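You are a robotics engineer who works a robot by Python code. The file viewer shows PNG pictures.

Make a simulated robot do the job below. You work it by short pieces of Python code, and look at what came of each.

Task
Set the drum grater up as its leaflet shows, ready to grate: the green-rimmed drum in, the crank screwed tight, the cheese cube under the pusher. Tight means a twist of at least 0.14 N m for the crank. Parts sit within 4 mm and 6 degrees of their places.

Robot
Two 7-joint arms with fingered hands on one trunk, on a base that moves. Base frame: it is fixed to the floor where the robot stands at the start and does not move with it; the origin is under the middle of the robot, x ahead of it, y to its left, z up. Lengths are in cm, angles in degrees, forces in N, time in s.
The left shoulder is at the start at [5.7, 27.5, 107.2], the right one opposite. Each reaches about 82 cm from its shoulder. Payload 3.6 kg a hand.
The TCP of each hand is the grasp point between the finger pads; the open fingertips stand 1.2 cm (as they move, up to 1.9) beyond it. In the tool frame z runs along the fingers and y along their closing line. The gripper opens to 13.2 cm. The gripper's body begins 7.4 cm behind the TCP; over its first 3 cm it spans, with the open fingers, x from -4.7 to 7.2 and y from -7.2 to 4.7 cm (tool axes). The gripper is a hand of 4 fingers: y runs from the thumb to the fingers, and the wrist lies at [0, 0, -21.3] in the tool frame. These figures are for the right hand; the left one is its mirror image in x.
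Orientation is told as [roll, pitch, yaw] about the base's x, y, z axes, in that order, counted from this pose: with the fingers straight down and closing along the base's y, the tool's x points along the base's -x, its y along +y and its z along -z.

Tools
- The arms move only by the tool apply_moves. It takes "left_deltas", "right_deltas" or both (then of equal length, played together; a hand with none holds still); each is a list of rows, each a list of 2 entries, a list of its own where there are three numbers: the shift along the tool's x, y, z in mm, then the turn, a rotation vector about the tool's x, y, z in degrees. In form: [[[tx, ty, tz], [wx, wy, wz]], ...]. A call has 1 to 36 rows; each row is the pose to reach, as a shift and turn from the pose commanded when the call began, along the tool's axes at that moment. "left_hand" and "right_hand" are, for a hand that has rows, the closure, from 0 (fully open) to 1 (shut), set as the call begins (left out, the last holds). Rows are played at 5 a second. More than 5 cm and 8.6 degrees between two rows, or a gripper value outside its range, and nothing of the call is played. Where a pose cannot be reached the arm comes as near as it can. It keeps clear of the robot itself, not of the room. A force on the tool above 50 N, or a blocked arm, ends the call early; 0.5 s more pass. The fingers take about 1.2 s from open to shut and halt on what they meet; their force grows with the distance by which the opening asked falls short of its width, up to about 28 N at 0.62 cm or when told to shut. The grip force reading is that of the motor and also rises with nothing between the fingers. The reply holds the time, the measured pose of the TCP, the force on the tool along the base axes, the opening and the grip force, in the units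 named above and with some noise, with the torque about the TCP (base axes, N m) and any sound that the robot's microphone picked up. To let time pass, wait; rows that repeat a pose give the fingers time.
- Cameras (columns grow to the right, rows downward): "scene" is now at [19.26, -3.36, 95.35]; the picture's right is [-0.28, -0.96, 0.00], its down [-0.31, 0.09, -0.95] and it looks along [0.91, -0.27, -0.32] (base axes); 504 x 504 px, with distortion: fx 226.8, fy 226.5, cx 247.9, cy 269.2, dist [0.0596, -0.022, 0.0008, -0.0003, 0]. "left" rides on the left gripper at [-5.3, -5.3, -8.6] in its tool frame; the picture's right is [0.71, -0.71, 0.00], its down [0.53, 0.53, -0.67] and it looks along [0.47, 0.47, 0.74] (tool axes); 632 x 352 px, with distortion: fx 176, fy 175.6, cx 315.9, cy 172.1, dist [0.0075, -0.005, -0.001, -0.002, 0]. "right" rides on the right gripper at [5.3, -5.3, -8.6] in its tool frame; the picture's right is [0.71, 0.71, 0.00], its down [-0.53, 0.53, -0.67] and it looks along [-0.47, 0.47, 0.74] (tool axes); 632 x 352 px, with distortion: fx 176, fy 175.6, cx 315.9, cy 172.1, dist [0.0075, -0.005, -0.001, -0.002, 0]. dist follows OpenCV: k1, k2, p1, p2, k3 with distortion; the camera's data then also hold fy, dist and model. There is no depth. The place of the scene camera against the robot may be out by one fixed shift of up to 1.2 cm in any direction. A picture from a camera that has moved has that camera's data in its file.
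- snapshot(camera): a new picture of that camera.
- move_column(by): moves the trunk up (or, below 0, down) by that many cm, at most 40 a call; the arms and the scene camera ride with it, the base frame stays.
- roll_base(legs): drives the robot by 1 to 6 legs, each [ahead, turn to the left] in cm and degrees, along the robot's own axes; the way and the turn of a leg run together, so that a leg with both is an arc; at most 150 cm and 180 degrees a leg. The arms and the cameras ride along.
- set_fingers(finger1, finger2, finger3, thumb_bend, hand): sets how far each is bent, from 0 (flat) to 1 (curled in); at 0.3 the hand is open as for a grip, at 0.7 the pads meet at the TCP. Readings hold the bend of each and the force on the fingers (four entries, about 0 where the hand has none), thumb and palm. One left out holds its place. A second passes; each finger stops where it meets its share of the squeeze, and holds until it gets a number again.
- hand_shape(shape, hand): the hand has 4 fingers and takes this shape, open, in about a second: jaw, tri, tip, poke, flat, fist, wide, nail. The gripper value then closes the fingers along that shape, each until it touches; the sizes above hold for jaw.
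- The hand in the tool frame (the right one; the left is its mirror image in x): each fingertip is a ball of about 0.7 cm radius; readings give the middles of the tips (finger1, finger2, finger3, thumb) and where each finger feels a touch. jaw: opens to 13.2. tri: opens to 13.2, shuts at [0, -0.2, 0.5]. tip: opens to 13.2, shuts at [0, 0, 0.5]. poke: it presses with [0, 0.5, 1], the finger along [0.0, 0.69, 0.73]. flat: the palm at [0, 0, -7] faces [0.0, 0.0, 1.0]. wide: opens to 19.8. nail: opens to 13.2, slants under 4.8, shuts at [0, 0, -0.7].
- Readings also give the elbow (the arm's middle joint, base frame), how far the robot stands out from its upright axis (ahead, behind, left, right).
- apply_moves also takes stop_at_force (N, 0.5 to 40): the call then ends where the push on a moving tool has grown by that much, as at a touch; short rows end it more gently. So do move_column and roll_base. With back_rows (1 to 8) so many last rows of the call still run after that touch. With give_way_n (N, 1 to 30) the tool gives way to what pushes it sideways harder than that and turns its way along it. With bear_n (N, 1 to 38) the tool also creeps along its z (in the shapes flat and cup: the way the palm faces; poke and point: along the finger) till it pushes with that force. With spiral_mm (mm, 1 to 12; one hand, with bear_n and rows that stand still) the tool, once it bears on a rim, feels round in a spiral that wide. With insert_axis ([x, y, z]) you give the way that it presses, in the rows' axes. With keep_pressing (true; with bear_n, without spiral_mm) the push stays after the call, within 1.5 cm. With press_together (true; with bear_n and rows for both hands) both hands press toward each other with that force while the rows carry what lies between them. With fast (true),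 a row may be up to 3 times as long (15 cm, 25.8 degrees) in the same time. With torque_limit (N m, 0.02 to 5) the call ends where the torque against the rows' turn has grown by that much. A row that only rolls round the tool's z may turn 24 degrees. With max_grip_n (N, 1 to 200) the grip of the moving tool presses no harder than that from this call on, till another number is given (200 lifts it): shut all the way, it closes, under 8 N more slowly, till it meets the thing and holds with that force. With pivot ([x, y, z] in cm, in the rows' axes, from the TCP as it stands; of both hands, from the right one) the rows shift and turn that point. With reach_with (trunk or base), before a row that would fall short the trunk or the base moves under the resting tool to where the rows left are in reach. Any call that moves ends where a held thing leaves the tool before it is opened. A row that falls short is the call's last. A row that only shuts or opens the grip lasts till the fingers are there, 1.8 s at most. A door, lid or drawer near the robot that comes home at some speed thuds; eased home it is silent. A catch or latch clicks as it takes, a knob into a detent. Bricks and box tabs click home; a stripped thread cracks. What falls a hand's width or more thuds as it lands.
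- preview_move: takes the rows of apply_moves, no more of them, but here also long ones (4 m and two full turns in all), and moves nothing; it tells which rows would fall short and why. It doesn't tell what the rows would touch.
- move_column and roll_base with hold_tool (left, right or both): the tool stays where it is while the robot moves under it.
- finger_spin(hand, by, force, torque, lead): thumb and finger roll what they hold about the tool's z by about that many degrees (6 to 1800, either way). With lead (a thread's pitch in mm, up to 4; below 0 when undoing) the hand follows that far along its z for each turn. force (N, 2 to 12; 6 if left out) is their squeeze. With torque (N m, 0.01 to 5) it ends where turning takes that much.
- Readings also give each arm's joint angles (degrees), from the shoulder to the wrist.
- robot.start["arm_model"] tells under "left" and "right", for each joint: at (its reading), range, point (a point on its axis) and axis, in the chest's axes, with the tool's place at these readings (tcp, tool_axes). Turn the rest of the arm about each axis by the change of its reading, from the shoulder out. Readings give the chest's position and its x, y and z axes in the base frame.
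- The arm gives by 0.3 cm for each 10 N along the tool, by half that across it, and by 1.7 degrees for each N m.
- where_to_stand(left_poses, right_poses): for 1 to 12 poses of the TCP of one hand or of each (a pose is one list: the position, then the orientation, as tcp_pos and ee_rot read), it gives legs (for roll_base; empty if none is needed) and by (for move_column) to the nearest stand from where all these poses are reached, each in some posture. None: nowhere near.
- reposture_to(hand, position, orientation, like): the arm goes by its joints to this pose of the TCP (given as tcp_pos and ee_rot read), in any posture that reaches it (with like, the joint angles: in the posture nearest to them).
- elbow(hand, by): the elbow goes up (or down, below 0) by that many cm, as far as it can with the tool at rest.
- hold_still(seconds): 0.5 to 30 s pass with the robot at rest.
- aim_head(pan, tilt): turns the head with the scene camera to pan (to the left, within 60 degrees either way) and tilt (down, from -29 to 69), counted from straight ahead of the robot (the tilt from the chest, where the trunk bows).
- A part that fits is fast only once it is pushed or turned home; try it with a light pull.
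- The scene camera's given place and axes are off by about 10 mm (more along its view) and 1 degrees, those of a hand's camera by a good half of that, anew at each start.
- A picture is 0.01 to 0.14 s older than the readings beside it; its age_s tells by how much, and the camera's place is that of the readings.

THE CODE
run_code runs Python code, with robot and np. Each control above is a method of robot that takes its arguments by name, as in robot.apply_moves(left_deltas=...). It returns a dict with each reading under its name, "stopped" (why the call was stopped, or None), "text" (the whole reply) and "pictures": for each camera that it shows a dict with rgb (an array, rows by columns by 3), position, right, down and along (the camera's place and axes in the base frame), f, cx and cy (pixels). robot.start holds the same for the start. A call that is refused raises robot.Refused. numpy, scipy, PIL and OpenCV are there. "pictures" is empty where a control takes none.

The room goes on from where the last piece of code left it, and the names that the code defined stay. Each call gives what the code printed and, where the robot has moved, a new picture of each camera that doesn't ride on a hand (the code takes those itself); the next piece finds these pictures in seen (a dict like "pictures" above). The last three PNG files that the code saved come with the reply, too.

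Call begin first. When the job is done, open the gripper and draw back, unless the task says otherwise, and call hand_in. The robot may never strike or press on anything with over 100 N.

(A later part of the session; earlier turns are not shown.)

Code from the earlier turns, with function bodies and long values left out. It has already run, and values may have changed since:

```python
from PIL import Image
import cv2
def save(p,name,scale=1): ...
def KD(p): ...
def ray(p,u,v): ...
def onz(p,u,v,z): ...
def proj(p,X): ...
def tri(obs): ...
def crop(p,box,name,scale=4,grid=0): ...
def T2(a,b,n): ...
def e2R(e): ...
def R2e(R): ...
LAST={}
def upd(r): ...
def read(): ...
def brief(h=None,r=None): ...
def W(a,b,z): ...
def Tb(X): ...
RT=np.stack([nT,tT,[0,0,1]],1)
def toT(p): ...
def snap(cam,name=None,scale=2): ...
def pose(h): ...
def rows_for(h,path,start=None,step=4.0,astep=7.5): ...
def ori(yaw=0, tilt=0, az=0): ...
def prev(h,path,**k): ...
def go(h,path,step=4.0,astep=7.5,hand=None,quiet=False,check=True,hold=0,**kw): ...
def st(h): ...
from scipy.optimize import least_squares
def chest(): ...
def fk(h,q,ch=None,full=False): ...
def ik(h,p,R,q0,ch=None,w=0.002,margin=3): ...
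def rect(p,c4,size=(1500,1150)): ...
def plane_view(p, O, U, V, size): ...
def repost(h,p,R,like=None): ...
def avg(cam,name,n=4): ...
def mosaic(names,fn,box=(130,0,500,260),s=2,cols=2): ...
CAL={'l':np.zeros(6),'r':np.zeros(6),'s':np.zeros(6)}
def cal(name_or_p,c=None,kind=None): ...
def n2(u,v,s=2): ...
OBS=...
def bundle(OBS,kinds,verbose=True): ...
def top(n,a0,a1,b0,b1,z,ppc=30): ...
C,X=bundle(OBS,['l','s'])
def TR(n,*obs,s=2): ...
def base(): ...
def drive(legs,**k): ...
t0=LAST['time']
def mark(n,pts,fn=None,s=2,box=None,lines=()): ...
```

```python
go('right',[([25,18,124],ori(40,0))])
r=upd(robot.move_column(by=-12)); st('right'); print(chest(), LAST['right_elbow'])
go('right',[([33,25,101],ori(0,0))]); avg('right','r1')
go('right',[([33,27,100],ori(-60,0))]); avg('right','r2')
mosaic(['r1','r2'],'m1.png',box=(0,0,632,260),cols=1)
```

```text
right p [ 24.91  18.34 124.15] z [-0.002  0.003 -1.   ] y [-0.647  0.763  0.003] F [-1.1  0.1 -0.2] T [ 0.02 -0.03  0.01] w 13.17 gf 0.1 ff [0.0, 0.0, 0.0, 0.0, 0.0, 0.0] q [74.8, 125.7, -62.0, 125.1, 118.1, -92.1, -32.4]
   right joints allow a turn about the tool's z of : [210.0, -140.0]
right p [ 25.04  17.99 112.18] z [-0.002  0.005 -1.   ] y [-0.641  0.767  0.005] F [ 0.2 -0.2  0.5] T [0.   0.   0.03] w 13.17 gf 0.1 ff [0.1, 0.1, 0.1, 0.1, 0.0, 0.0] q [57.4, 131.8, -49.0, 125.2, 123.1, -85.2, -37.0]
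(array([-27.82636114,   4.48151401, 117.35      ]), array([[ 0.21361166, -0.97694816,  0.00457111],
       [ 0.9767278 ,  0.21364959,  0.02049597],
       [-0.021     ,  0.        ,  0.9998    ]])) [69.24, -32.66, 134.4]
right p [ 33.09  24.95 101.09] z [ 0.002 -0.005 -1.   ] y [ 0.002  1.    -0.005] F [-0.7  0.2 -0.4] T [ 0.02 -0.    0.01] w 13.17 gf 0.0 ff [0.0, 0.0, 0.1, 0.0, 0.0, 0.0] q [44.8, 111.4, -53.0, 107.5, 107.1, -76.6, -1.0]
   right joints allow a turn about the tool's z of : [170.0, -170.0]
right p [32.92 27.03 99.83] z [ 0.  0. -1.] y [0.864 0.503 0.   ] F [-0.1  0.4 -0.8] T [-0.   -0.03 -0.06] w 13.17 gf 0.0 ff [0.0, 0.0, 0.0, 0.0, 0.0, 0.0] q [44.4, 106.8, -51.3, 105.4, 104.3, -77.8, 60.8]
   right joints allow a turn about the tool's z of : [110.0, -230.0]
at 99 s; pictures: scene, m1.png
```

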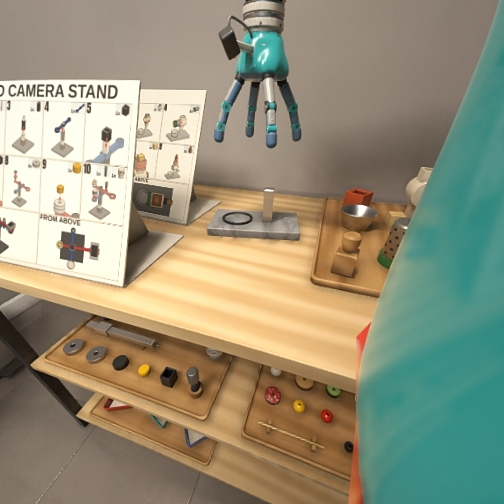

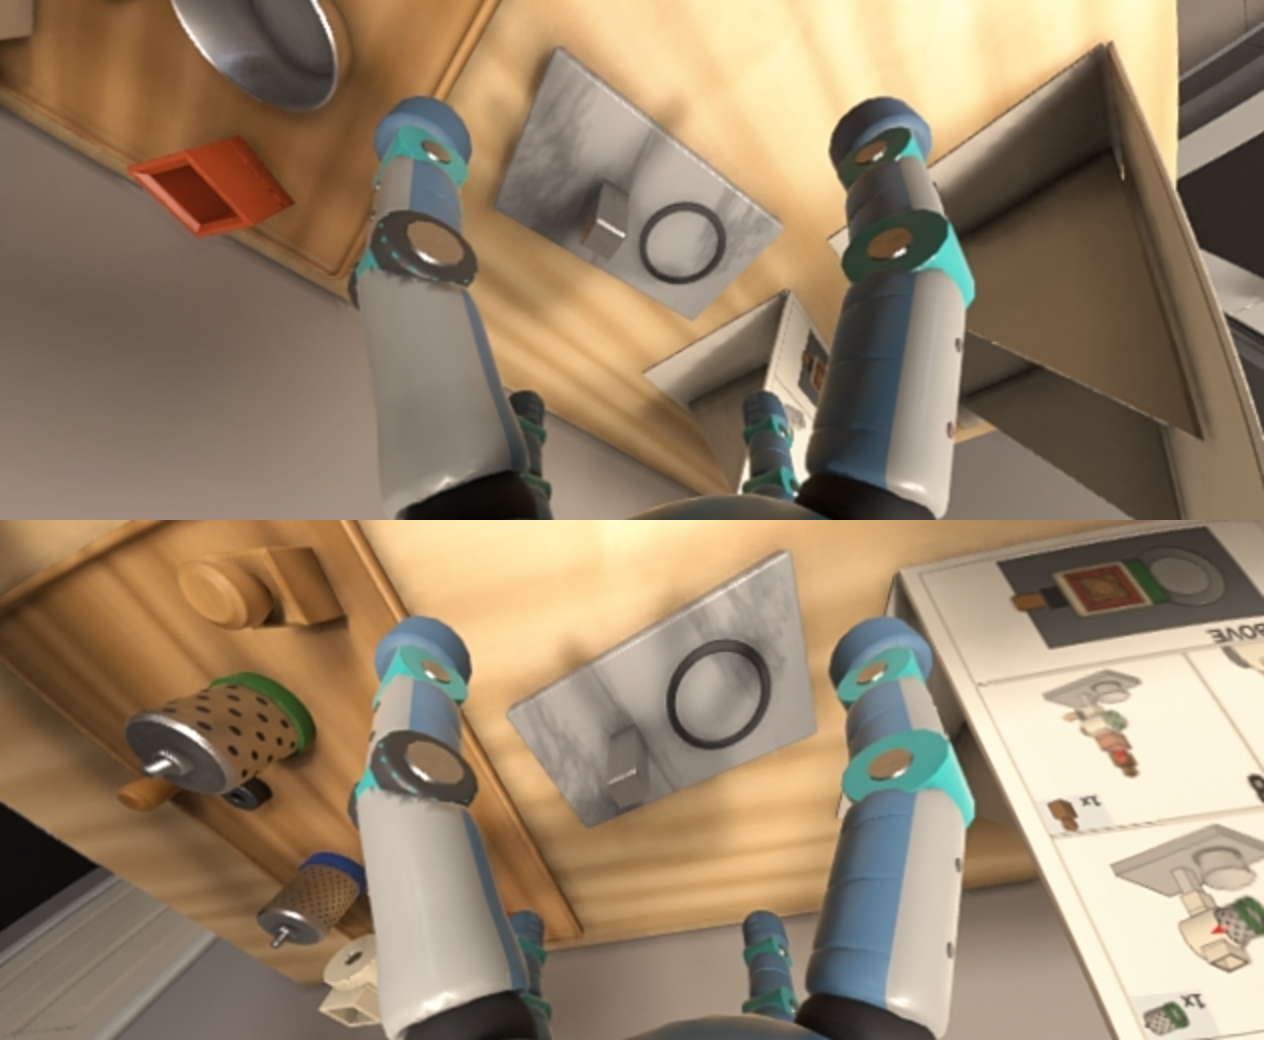

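```python
go('right',[([35,27,100],ori(-135,0))],quiet=True); avg('right','r3')
go('right',[([36,26,98],ori(80,0))][:0]+[([36,26,98],ori(-20,0)),([36,26,98],ori(70,0))],quiet=True); avg('right','r4')
go('right',[([36,27,97],ori(140,0))],quiet=True); avg('right','r5')
go('right',[([36,25,93],ori(12,0))],quiet=True); avg('right','r6')
mosaic(['r3','r4'],'m1.png',box=(0,0,632,260),cols=1)
mosaic(['r5','r6'],'m2.png',box=(0,0,632,260),cols=1)
```

```text
right hand would fall short: row 25, 26, 27, 28 (row 25: joint 7 at its end (1 is at the shoulder); short by 0.0 cm and 134.0 degrees; another posture of the arm reaches the last pose; with reach_with the robot looks for a place from which the rows are in reach)
right fingertips at the last pose, as now bent (base frame): [[87.0, -6.2, 97.6], [85.5, 3.8, 97.6], [95.6, 5.3, 97.6], [97.2, -4.8, 97.6]]
Traceback (most recent call last):
  File "code25", line 3, in <module>
    go('right',[([36,26,98],ori(80,0))][:0]+[([36,26,98],ori(-20,0)),([36,26,98],ori(70,0))],quiet=True); avg('right','r4')
    ~~^^^^^^^^^^^^^^^^^^^^^^^^^^^^^^^^^^^^^^^^^^^^^^^^^^^^^^^^^^^^^^^^^^^^^^^^^^^^^^^^^^^^^^^^^^^^^^^^^^
  File "code7", line 9, in go
    print(t); raise Exception('short')
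              ^^^^^^^^^^^^^^^^^^^^^^^^
Exception: short
at 101 s; pictures: scene
```

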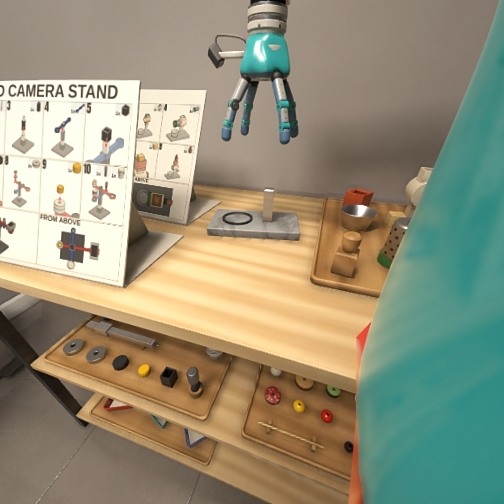

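```python
go('right',[([36,26,98],ori(-20,0))],quiet=True)
go('right',[([36,26,98],ori(70,0))],quiet=True); avg('right','r4')
go('right',[([36,27,97],ori(140,0))],quiet=True); avg('right','r5')
go('right',[([36,25,94],ori(12,0))],quiet=True); avg('right','r6')
mosaic(['r3','r4'],'m1.png',box=(0,0,632,260),cols=1)
mosaic(['r5','r6'],'m2.png',box=(0,0,632,260),cols=1)
```

```text
at 114 s; pictures: scene, m1.png, m2.png
```

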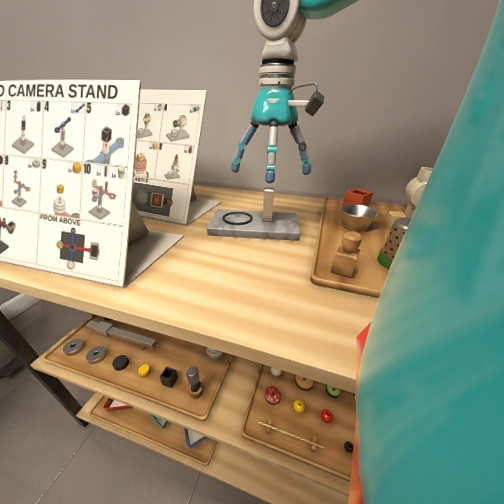

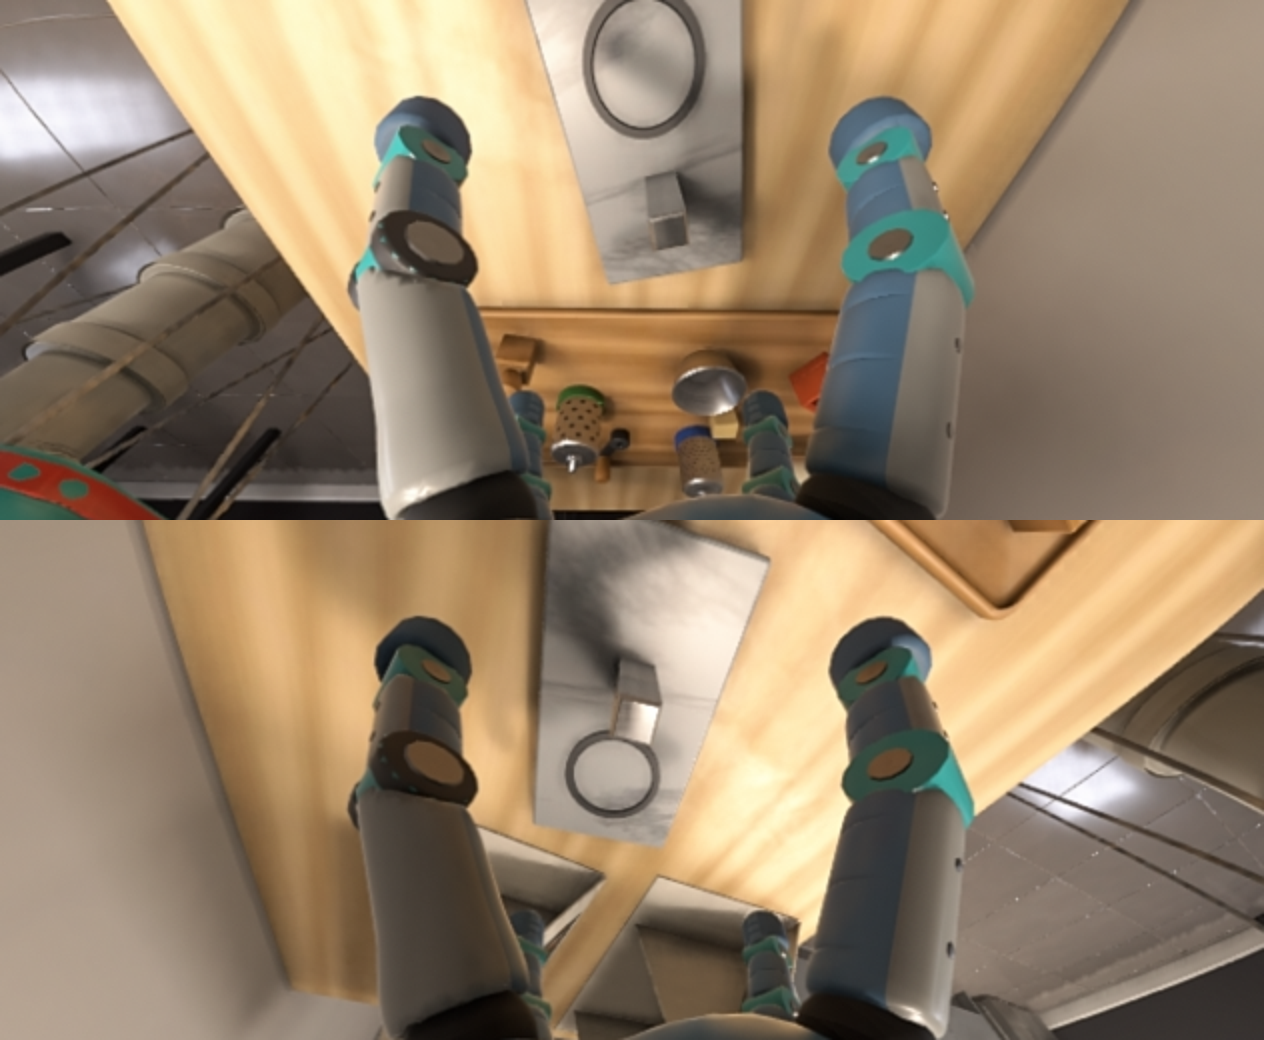

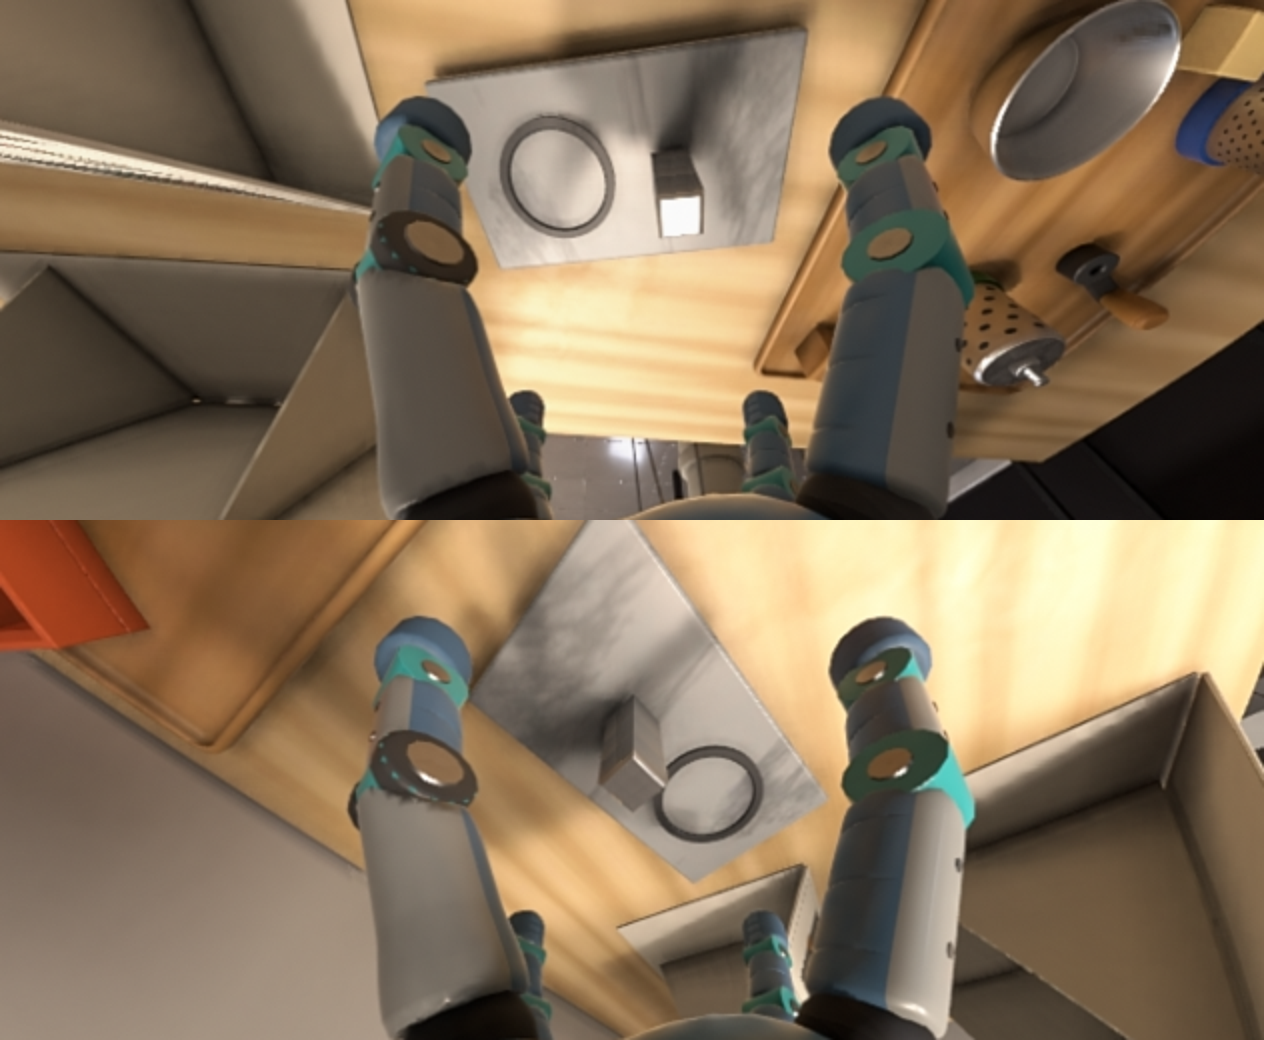

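```python
OBS['r1']=dict(FR=(555,51),BR=(495,207),BL=(695,319),FL=(783,227),dgF=(642,372),ohF=(828,239),post=(604,242))
OBS['r2']=dict(FL=(790,36),FR=(508,196),BR=(588,308),BL=(818,213),post=(627,273),gs=(147,251),bs=(275,425))
OBS['r3']=dict(FR=(610,283),BR=(742,260),post=(669,232),gs=(572,470))
OBS['r4']=dict(FR=(769,41),BL=(534,302),FL=(665,327),ohF=(659,356),post=(634,202))
OBS['r5']=dict(BR=(807,37),FR=(775,241),FL=(502,268),post=(681,216),gs=(1043,383))
OBS['r6']=dict(BL=(694,362),FL=(828,279),dgF=(616,406),post=(635,264))
print('right only'); C,Xr=bundle({k:{a:b for a,b in v.items() if a!='bs'} for k,v in OBS.items() if k[0]=='r'},['r'])
print('all'); C,X=bundle(OBS,['l','s','r']); CAL.update(C)
```

```text
right only
r [-0.38  0.14  0.14 -0.52 -0.54  0.09] +- [0.08 0.35 0.38 0.2  0.33 0.38]
BL [39.97 39.4  81.41]
BR [43.54 19.35 82.1 ]
FL [28.64 36.88 81.81]
FR [32.59 17.02 81.81]
dgF [50.81 43.01 79.19]
gs [27.83 -0.98 89.99]
ohF [26.43 41.5  80.38]
post [36.74 25.21 89.1 ]
{'r1': {'FR': 0.9, 'BR': 0.4, 'BL': 0.9, 'FL': 0.4, 'dgF': 0.2, 'ohF': 0.1, 'post': 1.1}, 'r2': {'FL': 0.7, 'FR': 0.4, 'BR': 0.2, 'BL': 0.6, 'post': 1.5, 'gs': 0.2}, 'r3': {'FR': 1.2, 'BR': 1.3, 'post': 0.6, 'gs': 0.2}, 'r4': {'FR': 0.4, 'BL': 0.7, 'FL': 1.6, 'ohF': 0.2, 'post': 0.6}, 'r5': {'BR': 0.4, 'FR': 0.8, 'FL': 0.8, 'post': 0.5, 'gs': 0.2}, 'r6': {'BL': 0.4, 'FL': 0.7, 'dgF': 0.2, 'post': 0.6}}
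all
l [ 0.14 -0.37  0.62 -0.03 -0.14 -0.1 ] +- [0.06 0.08 0.08 0.13 0.13 0.11]
s [ 0.73  0.49  1.36 -0.45  0.8  -0.34] +- [0.14 0.15 0.06 0.12 0.13 0.06]
r [-0.45  0.11 -0.16 -0.32 -0.32 -0.16] +- [0.05 0.09 0.07 0.13 0.12 0.13]
BL [39.86 39.54 81.1 ]
BR [43.95 19.05 81.2 ]
FL [28.32 37.2  81.02]
FR [32.49 16.63 81.04]
bs [43.39 -9.91 89.92]
dgF [50.34 42.81 79.49]
gs [27.81 -1.69 89.73]
ohF [25.97 41.99 79.55]
post [36.79 25.16 88.73]
trBL [62.29 11.38 79.67]
trFL [16.72 11.79 79.08]
{'l5': {'FL': 2.4, 'FR': 2.1, 'BR': 0.2, 'BL': 0.3, 'dgF': 0.8, 'ohF': 0.2, 'post': 0.8, 'gs': 0.4, 'bs': 0.1, 'trBL': 1.2}, 'l6': {'FR': 1.4, 'BR': 0.7, 'BL': 1.0, 'FL': 1.7, 'dgF': 0.3, 'post': 1.1}, 'l7': {'BR': 0.7, 'BL': 0.5, 'FL': 0.9, 'dgF': 0.6, 'ohF': 0.4, 'post': 1.0}, 'l8': {'BL': 0.4, 'FL': 0.6, 'ohF': 0.7, 'post': 0.5, 'trFL': 0.5}, 'l9': {'BL': 0.8, 'FR': 1.4, 'BR': 0.6, 'dgF': 0.2, 'trBL': 0.7}, 'l10': {'FL': 1.6, 'FR': 0.3, 'BR': 0.6, 'ohF': 0.8, 'post': 0.9, 'trFL': 0.9, 'trBL': 1.0}, 's3': {'FL': 0.5, 'FR': 0.8, 'BL': 0.8, 'BR': 0.8, 'dgF': 0.6, 'ohF': 1.1, 'post': 0.3, 'gs': 0.4}, 's4': {'FL': 0.7, 'FR': 1.0, 'BL': 0.7, 'BR': 0.7, 'dgF': 0.4, 'ohF': 0.5, 'post': 0.4, 'gs': 1.1, 'bs': 0.4}, 's5': {'FL': 0.4, 'FR': 1.0, 'BL': 1.1, 'BR': 1.3, 'dgF': 0.9, 'ohF': 0.2, 'post': 0.4}, 'r1': {'FR': 2.0, 'BR': 0.4, 'BL': 0.8, 'FL': 0.5, 'dgF': 0.4, 'ohF': 0.7, 'post': 0.9}, 'r2': {'FL': 1.1, 'FR': 0.6, 'BR': 0.2, 'BL': 1.3, 'post': 1.2, 'gs': 0.4, 'bs': 0.1}, 'r3': {'FR': 1.5, 'BR': 1.5, 'post': 1.4, 'gs': 0.8}, 'r4': {'FR': 0.5, 'BL': 1.1, 'FL': 1.6, 'ohF': 0.3, 'post': 0.8}, 'r5': {'BR': 1.0, 'FR': 0.8, 'FL': 1.0, 'post': 0.5, 'gs': 0.7}, 'r6': {'BL': 0.6, 'FL': 0.5, 'dgF': 1.0, 'post': 0.6}}
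at 114 s; pictures: none, as the robot has not moved
```

```python
def grip(h,c,n=3,**kw):
    r=upd(robot.apply_moves(**{h+'_deltas':[[[0,0,0],[0,0,0]]]*n,h+'_hand':c},**kw)); st(h); return r
def tips(h,pr=True):
    p,R=pose(h); T=np.array(LAST[h+'_fingertips']); Wd=p+T@R.T
    if pr: print('tips tool',T.round(2).tolist(),'\n world',Wd.round(2).tolist())
    return Wd
YS=12.2
go('right',[([36.7,25.15,93],ori(YS))],hand=0.5,hold=2)
go('right',[([36.7,25.15,87.5],ori(YS))],step=2,stop_at_force=4)
grip('right',1.0,n=6,max_grip_n=4); T=tips('right'); print(LAST['text'])
```

```text
right p [36.65 25.22 93.11] z [ 0.002  0.    -1.   ] y [-0.211  0.977  0.   ] F [0.2 0.2 0.6] T [0.01 0.01 0.02] w 8.44 gf 0.1 ff [0.0, 0.0, 0.0, 0.0, 0.0, 0.0] q [28.4, 104.0, -46.6, 99.3, 101.8, -68.5, -18.0]
   left_mean force : [0.03, -0.08, -0.19]
   right_mean force : [0.18, 0.14, -0.18]
   right joints allow a turn about the tool's z of : [190.0, -150.0]
right p [36.64 25.2  87.37] z [ 0.002  0.    -1.   ] y [-0.21   0.978 -0.   ] F [ 0.4 -0.5  0.4] T [-0.02  0.    0.01] w 6.57 gf 0.1 ff [0.1, 0.0, 0.0, 0.0, 0.0, 0.0] q [27.9, 98.5, -51.9, 97.1, 96.9, -63.1, -16.9]
   right joints allow a turn about the tool's z of : [190.0, -150.0]
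right p [36.65 25.2  87.4 ] z [ 0.003  0.002 -1.   ] y [-0.211  0.977  0.002] F [-0.2  0.4  0. ] T [-0.    0.04  0.02] w 1.82 gf 4.0 ff [5.0, 4.9, 4.5, 0.1, 2.1, 0.0] q [27.8, 98.6, -51.8, 97.1, 97.0, -63.0, -17.0]
   left_mean force : [0.01, 0.16, 0.08]
   right_mean force : [-0.11, 0.23, 0.23]
   right_touch : [[1.13, 0.02, 0.62], [0.08, 1.14, 0.63], [-1.2, -0.03, 0.6], [-0.07, -1.1, 0.53]]
   right joints allow a turn about the tool's z of : [190.0, -150.0]
tips tool [[1.6, 0.01, 0.68], [0.0, 1.63, 0.61], [-1.58, 0.06, 0.56], [-0.04, -1.58, 0.5]] 
 world [[35.08, 24.87, 86.71], [36.3, 26.8, 86.79], [38.18, 25.59, 86.85], [37.02, 23.67, 86.9]]
time: 121.3
left_tcp_pos: [25.58, 48.69, 115.88]
left_ee_rot: [8.5, 8.4, -72.9]
left_ft_force: [0.3, 1.0, 0.1]
left_mean force: [0.01, 0.16, 0.08]
left_wrist_torque: [-0.02, 0.05, -0.01]
left_grip_width: 13.19
left_finger_force: 0.0
left_shape: jaw
left_bend: [0.3, 0.3, 0.3, 0.3]
left_finger forces: [0.0, 0.0, 0.0, 0.1, 0.0, 0.1]
left_fingertips: [[-7.2, 0.03, 0.44], [0.02, 7.24, 0.55], [7.27, 0.07, 0.44], [0.03, -7.28, 0.46]]
left_joint angles: [85.7, 61.2, -47.4, 105.4, 94.1, -107.7, 18.6]
left_elbow: [-3.0, 44.72, 125.01]
right_tcp_pos: [91.86, -1.41, 87.4]
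right_ee_rot: [0.1, -0.2, -4.6]
right_ft_force: [-0.1, 0.4, 0.0]
right_mean force: [-0.11, 0.23, 0.23]
right_wrist_torque: [0.01, 0.04, 0.02]
right_grip_width: 1.82
right_finger_force: 4.0
right_shape: jaw
right_bend: [0.64, 0.64, 0.65, 0.64]
right_finger forces: [5.0, 4.9, 4.5, 0.1, 2.1, 0.0]
right_fingertips: [[1.6, 0.01, 0.68], [0.0, 1.63, 0.61], [-1.58, 0.06, 0.56], [-0.04, -1.58, 0.5]]
right_touch: [[1.13, 0.02, 0.62], [0.08, 1.14, 0.63], [-1.2, -0.03, 0.6], [-0.07, -1.1, 0.53]]
right_joint angles: [27.8, 98.6, -51.8, 97.1, 97.0, -63.0, -17.0]
right_elbow: [79.45, -24.45, 121.39]
right joints allow a turn about the tool's z of: [190.0, -150.0]
trunk travel left (down, up): [-45.1, 22.5]
robot x, y, heading: [24.11, -2.89, 60.9]
stands out: [52.2, 25.9, 54.1, 65.8]
chest position: [24.4, -2.65, 117.44]
chest axes: [[0.4867, 0.8733, -0.0213], [-0.8735, 0.4868, -0.0001], [0.0103, 0.0187, 0.9998]]
head pan, tilt: [-60.1, 35.0]
at 121 s; pictures: scene
```

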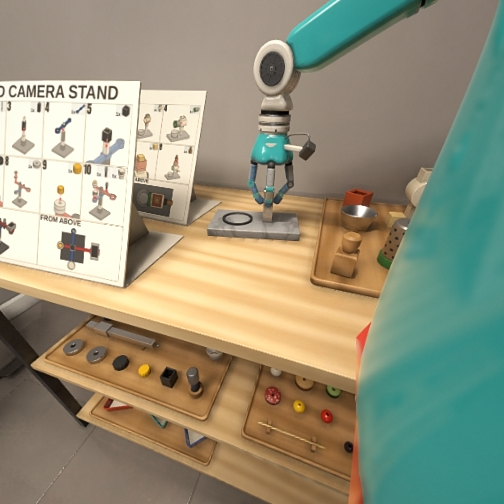

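```python
POST=np.array([36.64,25.23])
def down(h,dz,f=2,step=0.25,**kw):
    p,R=pose(h); return go(h,[(p-[0,0,dz],R)],step=step,stop_at_force=f,check=False,**kw)
def up(h,dz,step=3,**kw):
    p,R=pose(h); return go(h,[(p+[0,0,dz],R)],step=step,**kw)
grip('right',0.6,n=3)
go('right',[([*POST,92],ori(YS))],quiet=True)
grip('right',1.0,n=6,max_grip_n=4); tips('right')
down('right',4); T=tips('right'); print(LAST['text'][:300])
up('right',2,quiet=True)
go('right',[([38,19.8+1,92.5],ori(YS))],quiet=True) if False else None
```

```text
right p [36.67 25.17 87.38] z [ 0.003  0.002 -1.   ] y [-0.211  0.977  0.002] F [-0.3  0.2 -0.3] T [-0.01 -0.01 -0.01] w 5.32 gf 0.0 ff [0.0, 0.0, 0.1, 0.0, 0.0, 0.0] q [27.8, 98.6, -51.9, 97.1, 96.9, -63.0, -16.9]
   left_mean force : [-0.16, -0.06, 0.0]
   right_mean force : [-0.22, 0.35, 0.26]
   right joints allow a turn about the tool's z of : [190.0, -150.0]
right p [36.72 25.27 92.14] z [-0.007 -0.001 -1.   ] y [-0.21   0.978 -0.   ] F [-0.6 -0.4 -0.5] T [-0.01  0.05  0.01] w 0.01 gf 3.7 ff [0.0, 0.0, 0.0, 0.0, 0.0, 0.1] q [29.8, 102.9, -49.2, 98.5, 101.5, -67.6, -18.4]
   left_mean force : [0.01, 0.13, 0.14]
   right_mean force : [-0.09, -0.08, 0.05]
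   right joints allow a turn about the tool's z of : [190.0, -150.0]
tips tool [[0.63, 0.04, 0.72], [0.02, 0.71, 0.69], [-0.69, -0.01, 0.65], [0.0, -0.67, 0.58]] 
 world [[36.09, 25.18, 91.42], [36.55, 25.96, 91.45], [37.39, 25.41, 91.49], [36.86, 24.62, 91.56]]
right p [36.66 25.3  90.91] z [-0.007  0.    -1.   ] y [-0.21   0.978  0.002] F [-1.3  0.4  2.3] T [-0.02  0.02  0.02] w 0.01 gf 4.1 ff [0.0, 0.1, 0.0, 0.1, 0.1, 0.0] q [29.2, 101.7, -49.6, 98.0, 100.5, -66.6, -18.1]
STOPPED: stopped in row 6 (right hand): the force on the tool changed by as much as was asked; the commanded pose now lies on the row's line, as far along as the tool got
   right joints allow a turn about the tool's z of : [190.0, -150.0]
   stopped in row 6 (right hand) : the force on the tool changed by as much as was asked; the commanded pose now lies on the row's line, as far along as the tool got
tips tool [[0.63, 0.04, 0.72], [0.02, 0.71, 0.69], [-0.69, -0.01, 0.65], [0.0, -0.67, 0.58]] 
 world [[36.03, 25.21, 90.19], [36.49, 25.99, 90.22], [37.33, 25.43, 90.26], [36.8, 24.64, 90.33]]
time: 128.9
left_tcp_pos: [25.55, 48.68, 115.77]
left_ee_rot: [8.6, 8.4, -72.9]
left_ft_force: [0.7, 0.6, -1.0]
left_wrist_torque: [-0.02, -0.03, 0.02]
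left_grip_width: 13.19
left_finger_force: 0.0
left_shape: jaw
left_bend: [0.3, 0.3, 0.3, 0.3]
left_finger forces: [0.0, 0.1, 0.0, 0.0, 0.1, 0.0]
lef
at 129 s; pictures: scene
```

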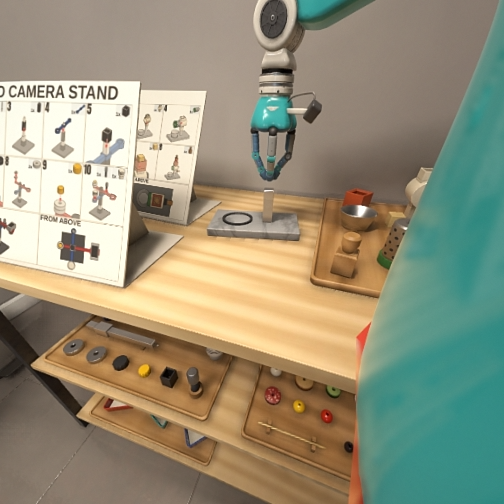

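```python
def st(h):
    p,R=pose(h); r=LAST
    F=RT.T@np.array(r.get(h+'_mean force',r[h+'_ft_force'])); Tq=RT.T@np.array(r[h+'_wrist_torque'])
    print(h,'p',p.round(2),'z',R[:,2].round(3),'y',R[:,1].round(3),'Fm' if h+'_mean force' in r else 'F',F.round(1),'T',Tq.round(2),'w',r[h+'_grip_width'],'gf',r[h+'_finger_force'],'ff',r[h+'_finger forces'],'q',np.round(r[h+'_joint angles']).astype(int).tolist())
    if r.get('stopped'): print('  STOPPED:',r['stopped'])
    for k in r:
        if k not in robot.start and 'mean force' not in k and 'joints allow' not in k and not k.startswith('stopped'): print('  ',k,':',r[k])
down('right',4,f=4); read(); st('right'); T=tips('right')
up('right',2,quiet=True)
UU=np.array([np.sin(np.radians(YS)),-np.cos(np.radians(YS)),0]); VV=np.array([np.cos(np.radians(YS)),np.sin(np.radians(YS)),0]); ZZ=np.array([0,0,1.])
def S(u,v,z): return np.r_[POST,0]+u*UU+v*VV+z*ZZ
go('right',[(S(-7.5,0,93),ori(YS+45)),(S(-7.5,0,85),ori(YS+45))],step=2,stop_at_force=5,quiet=True)
down('right',4,f=4); read(); st('right'); T=tips('right')
up('right',12,quiet=True)
```

```text
right p [36.6  25.39 90.93] z [-0.007 -0.001 -1.   ] y [-0.21   0.978 -0.   ] F [-0.1 -0.9  2. ] T [-0.02  0.01 -0.04] w 0.01 gf 4.0 ff [0.1, 0.0, 0.1, 0.0, 0.0, 0.0] q [29, 102, -49, 98, 100, -67, -18]
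  STOPPED: stopped in row 10 (right hand): the force on the tool changed by as much as was asked; the commanded pose now lies on the row's line, as far along as the tool got
right p [36.6  25.39 90.93] z [-0.007 -0.001 -1.   ] y [-0.21   0.978 -0.   ] Fm [ 0.7 -1.   2.2] T [-0.02 -0.05  0.01] w 0.01 gf 3.9 ff [0.1, 0.1, 0.1, 0.1, 0.0, 0.1] q [29, 102, -49, 98, 100, -67, -18]
tips tool [[0.58, 0.01, 0.74], [0.02, 0.71, 0.69], [-0.69, -0.01, 0.65], [0.0, -0.67, 0.58]] 
 world [[36.03, 25.27, 90.19], [36.43, 26.07, 90.24], [37.27, 25.52, 90.28], [36.74, 24.73, 90.35]]
right p [35.04 32.45 83.42] z [ 0.007  0.002 -1.   ] y [-0.841  0.542 -0.005] F [-1.2  1.3  2. ] T [-0.01  0.05 -0.03] w 0.01 gf 4.0 ff [0.0, 0.0, 0.0, 0.0, 0.0, 0.0] q [34, 81, -49, 86, 86, -72, -58]
  STOPPED: stopped in row 8 (right hand): the force on the tool changed by as much as was asked; the commanded pose now lies on the row's line, as far along as the tool got
right p [35.04 32.45 83.42] z [ 0.007  0.002 -1.   ] y [-0.841  0.542 -0.005] Fm [-1.2  0.8  2.2] T [-0.    0.04  0.  ] w 0.01 gf 4.0 ff [0.1, 0.0, 0.1, 0.0, 0.1, 0.1] q [34, 81, -49, 86, 86, -72, -58]
tips tool [[0.59, 0.05, 0.67], [0.02, 0.71, 0.69], [-0.69, -0.01, 0.65], [0.0, -0.67, 0.58]] 
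 world [[34.69, 31.98, 82.75], [34.44, 32.82, 82.73], [35.43, 33.02, 82.77], [35.61, 32.08, 82.84]]
at 144 s; pictures: scene
```

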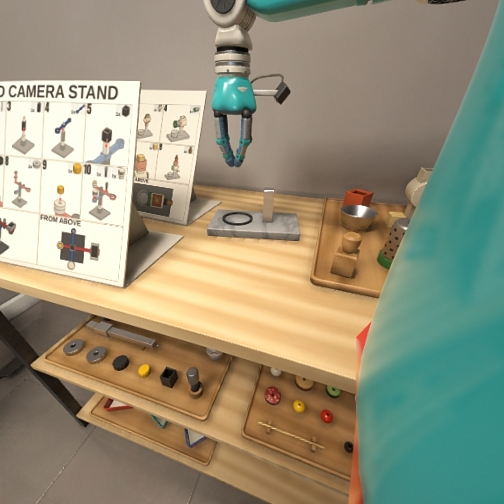

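```python
def samp(img,uv):
    uv=np.asarray(uv,np.float32); return cv2.remap(img.astype(np.float32),uv[...,0].reshape(1,-1),uv[...,1].reshape(1,-1),cv2.INTER_LINEAR).reshape(*uv.shape[:-1],-1)
def bundle(OBS,kinds,fix,verbose=True):
    names=sorted({k for o in OBS.values() for k in o})
    X0=[tri([(cal(n),*n2(*o[k])) for n,o in OBS.items() if k in o])[0] for k in names]
    def f(x,det=False):
        C=dict(CAL); 
        for i,k in enumerate(kinds): C[k]=x[6*i:6*i+6]
        X=dict(zip(names,x[6*len(kinds):].reshape(-1,3))); r=[]; D={}
        for n,o in OBS.items():
            e=proj(cal(n,C[n[0]]),[X[k] for k in o])-np.array([n2(*o[k]) for k in o]); r+=list(e.ravel()); D[n]=dict(zip(o,np.linalg.norm(e,axis=1).round(1).tolist()))
        for k in kinds: r+=list(C[k]*(0.5 if k=='s' else 1.5))
        for k,(i,v) in fix:
            if k in X: r.append((X[k][i]-v)*30)
        return (C,X,D) if det else np.array(r)
    s=least_squares(f,np.r_[np.concatenate([CAL[k] for k in kinds]),np.ravel(X0)])
    C,X,D=f(s.x,True); cov=np.linalg.inv(s.jac.T@s.jac)
    if verbose:
        for i,k in enumerate(kinds): print(k,C[k].round(2),'+-',(np.sqrt(np.diag(cov))[6*i:6*i+6]*.5).round(2))
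        print({k:X[k].round(2).tolist() for k in X}); print('rms',np.sqrt(np.mean([v**2 for d in D.values() for v in d.values()])))
    return C,X
FIX=[('post',(2,89.5))]+[(k,(2,82.0)) for k in ('FL','FR','BL','BR')]
C,Xr=bundle({k:{a:b for a,b in v.items() if a!='bs'} for k,v in OBS.items() if k[0]=='r'},['r'],FIX); CAL.update(C)
C,X=bundle({k:v for k,v in OBS.items() if k[0]!='r'},['l','s'],FIX); CAL.update(C)
ims=[]
for n in ('r1','r2','r3','r4','r5','r6'):
    im=top(n,26,46,14,42,82.3,18).copy()
    c=S(-7.5,0,0); cv2.circle(im,(int((42-c[1])*18*16),int((46-c[0])*18*16)),int(3.3*18*16),(0,255,255),1,cv2.LINE_AA,4); ims.append(im)
Image.fromarray(np.vstack([np.hstack(ims[:3]),np.hstack(ims[3:])])).save('m.png')
grip('right',0,n=3,max_grip_n=200)
go('right',[([40,15,102],ori(0)),([44,4,99],ori(-45))]); avg('right','r7')
go('right',[([52,-4,101],ori(-100))]); avg('right','r8')
mosaic(['r7','r8'],'m1.png',box=(0,0,632,260),cols=1)
```

```text
r [-0.41  0.47 -0.23 -0.33 -0.44 -0.02] +- [0.06 0.06 0.17 0.13 0.21 0.24]
{'BL': [39.86, 39.31, 81.99], 'BR': [43.69, 19.23, 82.01], 'FL': [28.53, 36.97, 82.0], 'FR': [32.59, 16.92, 82.0], 'dgF': [50.74, 42.99, 79.56], 'gs': [27.85, -1.2, 90.31], 'ohF': [26.31, 41.63, 80.52], 'post': [36.76, 25.2, 89.5]}
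rms 0.8133959080458951
l [ 0.12  0.07  0.01 -0.24 -0.07 -0.14] +- [0.06 0.05 0.06 0.11 0.12 0.1 ]
s [ 0.71 -0.    1.02 -0.33  0.75 -0.46] +- [0.13 0.12 0.04 0.11 0.11 0.05]
{'BL': [39.59, 39.46, 82.0], 'BR': [43.8, 19.06, 82.0], 'FL': [28.12, 37.09, 81.98], 'FR': [32.22, 16.71, 82.0], 'bs': [43.14, -9.65, 90.82], 'dgF': [49.95, 42.75, 80.5], 'gs': [27.61, -1.32, 90.64], 'ohF': [25.78, 41.89, 80.48], 'post': [36.6, 25.13, 89.51], 'trBL': [61.66, 11.76, 80.91], 'trFL': [16.53, 11.78, 79.88]}
rms 0.8084867306584529
right p [35.06 32.62 95.43] z [ 0.007  0.002 -1.   ] y [-0.841  0.542 -0.005] Fm [ 0.   0.1 -0.1] T [0.04 0.01 0.01] w 13.16 gf 0.1 ff [0.0, 0.0, 0.1, 0.0, 0.0, 0.1] q [40, 90, -43, 91, 93, -84, -58]
right p [44.03  3.83 99.  ] z [-0.005  0.    -1.   ] y [ 0.708  0.706 -0.003] F [-0.9 -0.1  0.6] T [-0.01 -0.03 -0.01] w 13.16 gf 0.0 ff [0.0, 0.0, 0.0, 0.0, 0.0, 0.0] q [23, 135, -77, 98, 140, -50, -11]
right p [ 51.99  -3.96 101.27] z [ 0.  0. -1.] y [ 0.984 -0.177  0.   ] F [-0.1  0.4  0.3] T [0.01 0.02 0.02] w 13.16 gf 0.1 ff [0.1, 0.0, 0.0, 0.1, 0.0, 0.1] q [30, 128, -90, 72, 149, -62, 22]
at 150 s; pictures: scene, m.png, m1.png
```

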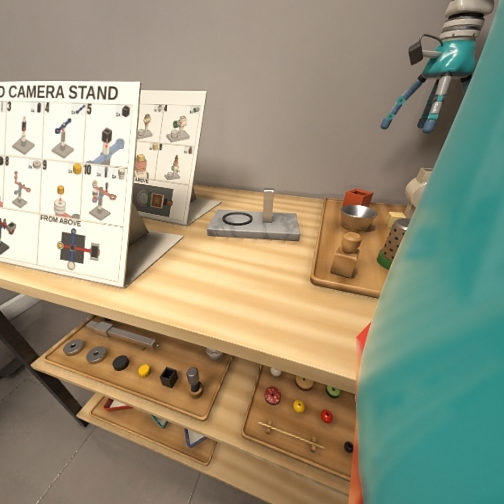

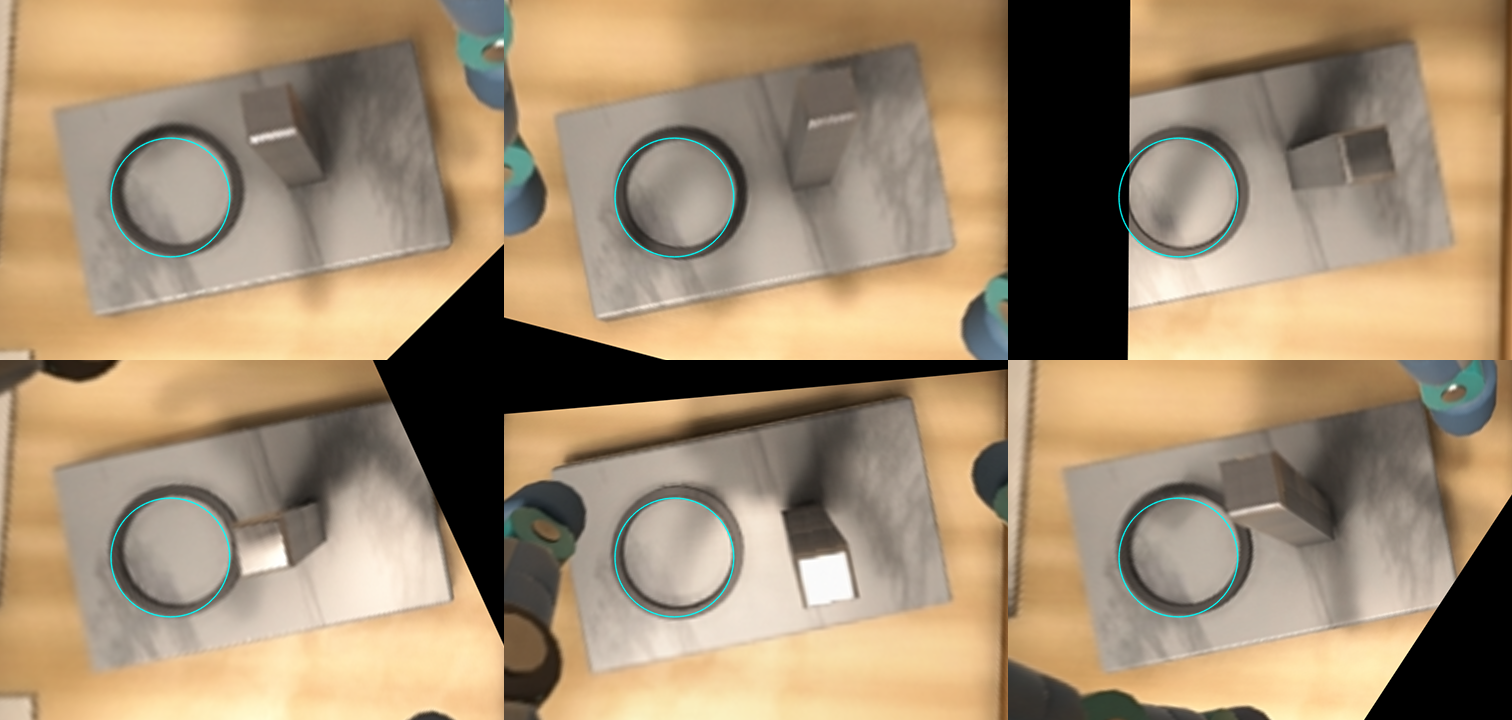

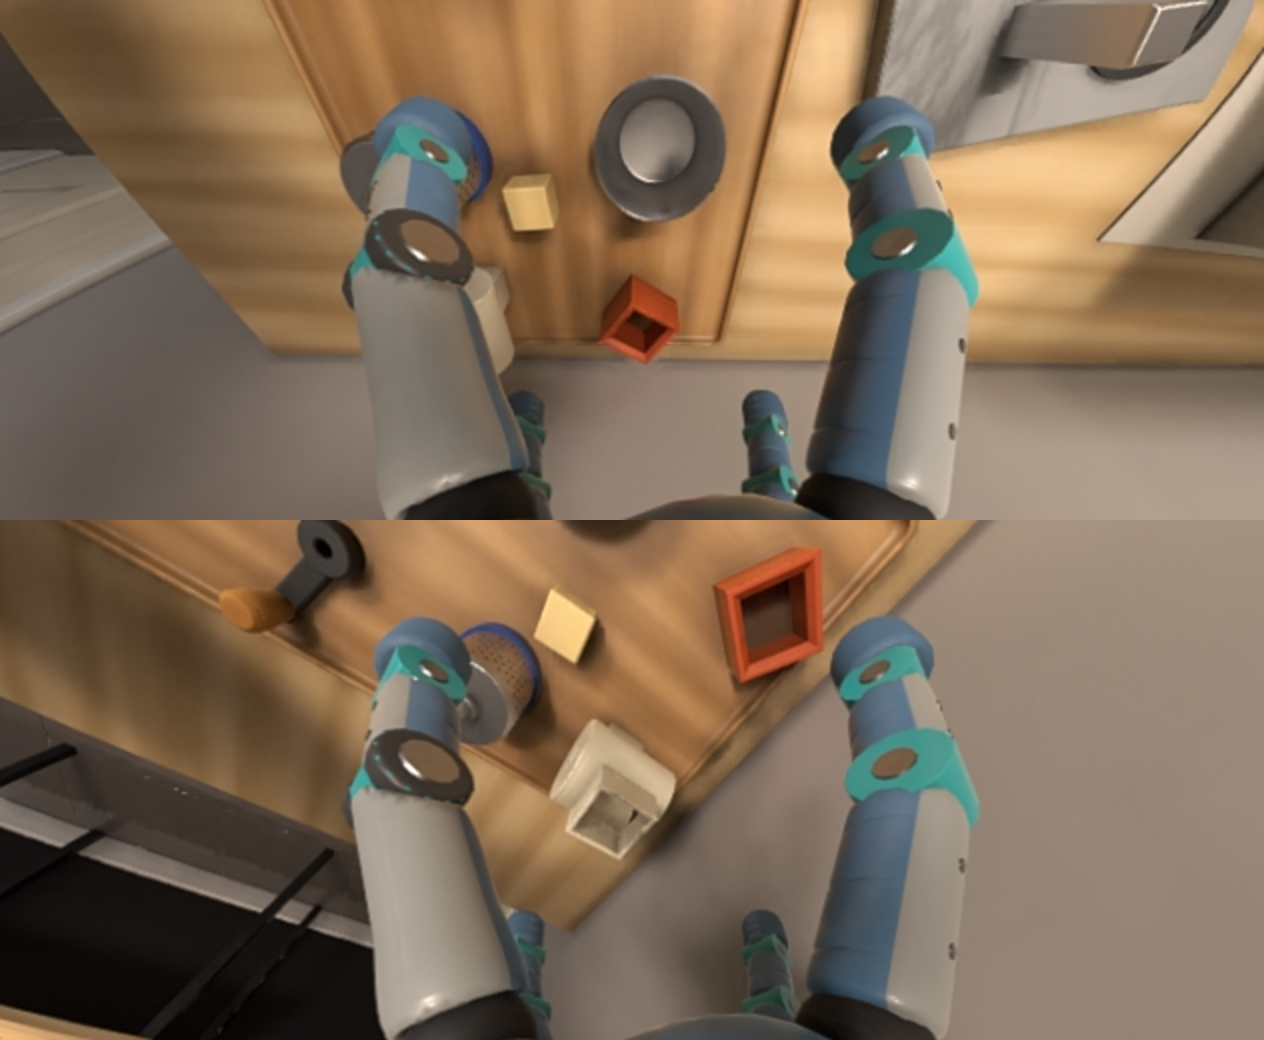

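```python
YS=11.3; UU=np.array([np.sin(np.radians(YS)),-np.cos(np.radians(YS)),0]); VV=np.array([np.cos(np.radians(YS)),np.sin(np.radians(YS)),0])
go('right',[([53,-9,98],ori(-45))],quiet=True); avg('right','r9')
go('right',[([53,-9,98],ori(30))],quiet=True); avg('right','r10')
go('right',[([32,-9,97],ori(30))],quiet=True); avg('right','r11')
go('right',[([30,-6,97],ori(-60))],quiet=True); avg('right','r12')
go('right',[([42,5,97],ori(-60)),([42,5,93],ori(45))],quiet=True); avg('right','r13')
mosaic(['r9','r10','r11','r12'],'m1.png',box=(200,0,440,200),s=3)
mosaic(['r13'],'m2.png',box=(0,0,632,260),cols=1)
```

```text
right hand would fall short: row 5, 6 (row 5: joint 2, 5 at its end (1 is at the shoulder); short by 0.7 cm and 0.0 degrees; another posture of the arm reaches the last pose; with reach_with the robot looks for a place from which the rows are in reach)
right fingertips at the last pose, as now bent (base frame): [[70.3, -34.5, 96.4], [75.8, -25.8, 96.3], [84.5, -31.2, 96.4], [79.1, -39.9, 96.3]]
Traceback (most recent call last):
  File "code32", line 5, in <module>
    go('right',[([32,-9,97],ori(30))],quiet=True); avg('right','r11')
    ~~^^^^^^^^^^^^^^^^^^^^^^^^^^^^^^^^^^^^^^^^^^^
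  File "code7", line 9, in go
    print(t); raise Exception('short')
              ^^^^^^^^^^^^^^^^^^^^^^^^
Exception: short
at 155 s; pictures: scene
```

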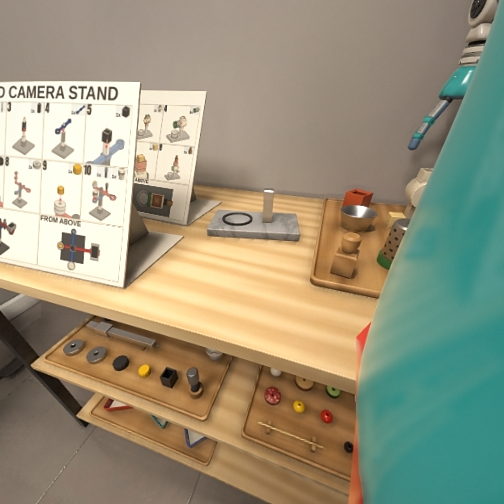

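```python
st('right')
go('right',[([42,5,98],ori(45)),([42,5,92],ori(45))]); avg('right','r13')
mosaic(['r9','r10'],'m1.png',box=(200,0,440,240),s=3)
mosaic(['r13'],'m2.png',box=(0,0,632,260),cols=1)
```

```text
right p [53.17 -8.91 97.92] z [ 0.    -0.004 -1.   ] y [-0.5    0.866 -0.003] F [-0.5 -0.5  0.3] T [0.04 0.02 0.  ] w 13.16 gf 0.2 ff [0.0, 0.0, 0.0, 0.0, 0.1, 0.0] q [60, 126, -118, 65, 142, -63, -112]
right p [41.94  4.85 92.03] z [ 0.005  0.005 -1.   ] y [-0.705  0.71   0.   ] F [-0.2 -0.4 -1. ] T [-0.01 -0.01 -0.03] w 13.16 gf 0.1 ff [0.0, 0.0, 0.1, 0.1, 0.0, 0.0] q [50, 128, -99, 103, 119, -46, -85]
at 157 s; pictures: scene, m1.png, m2.png
```

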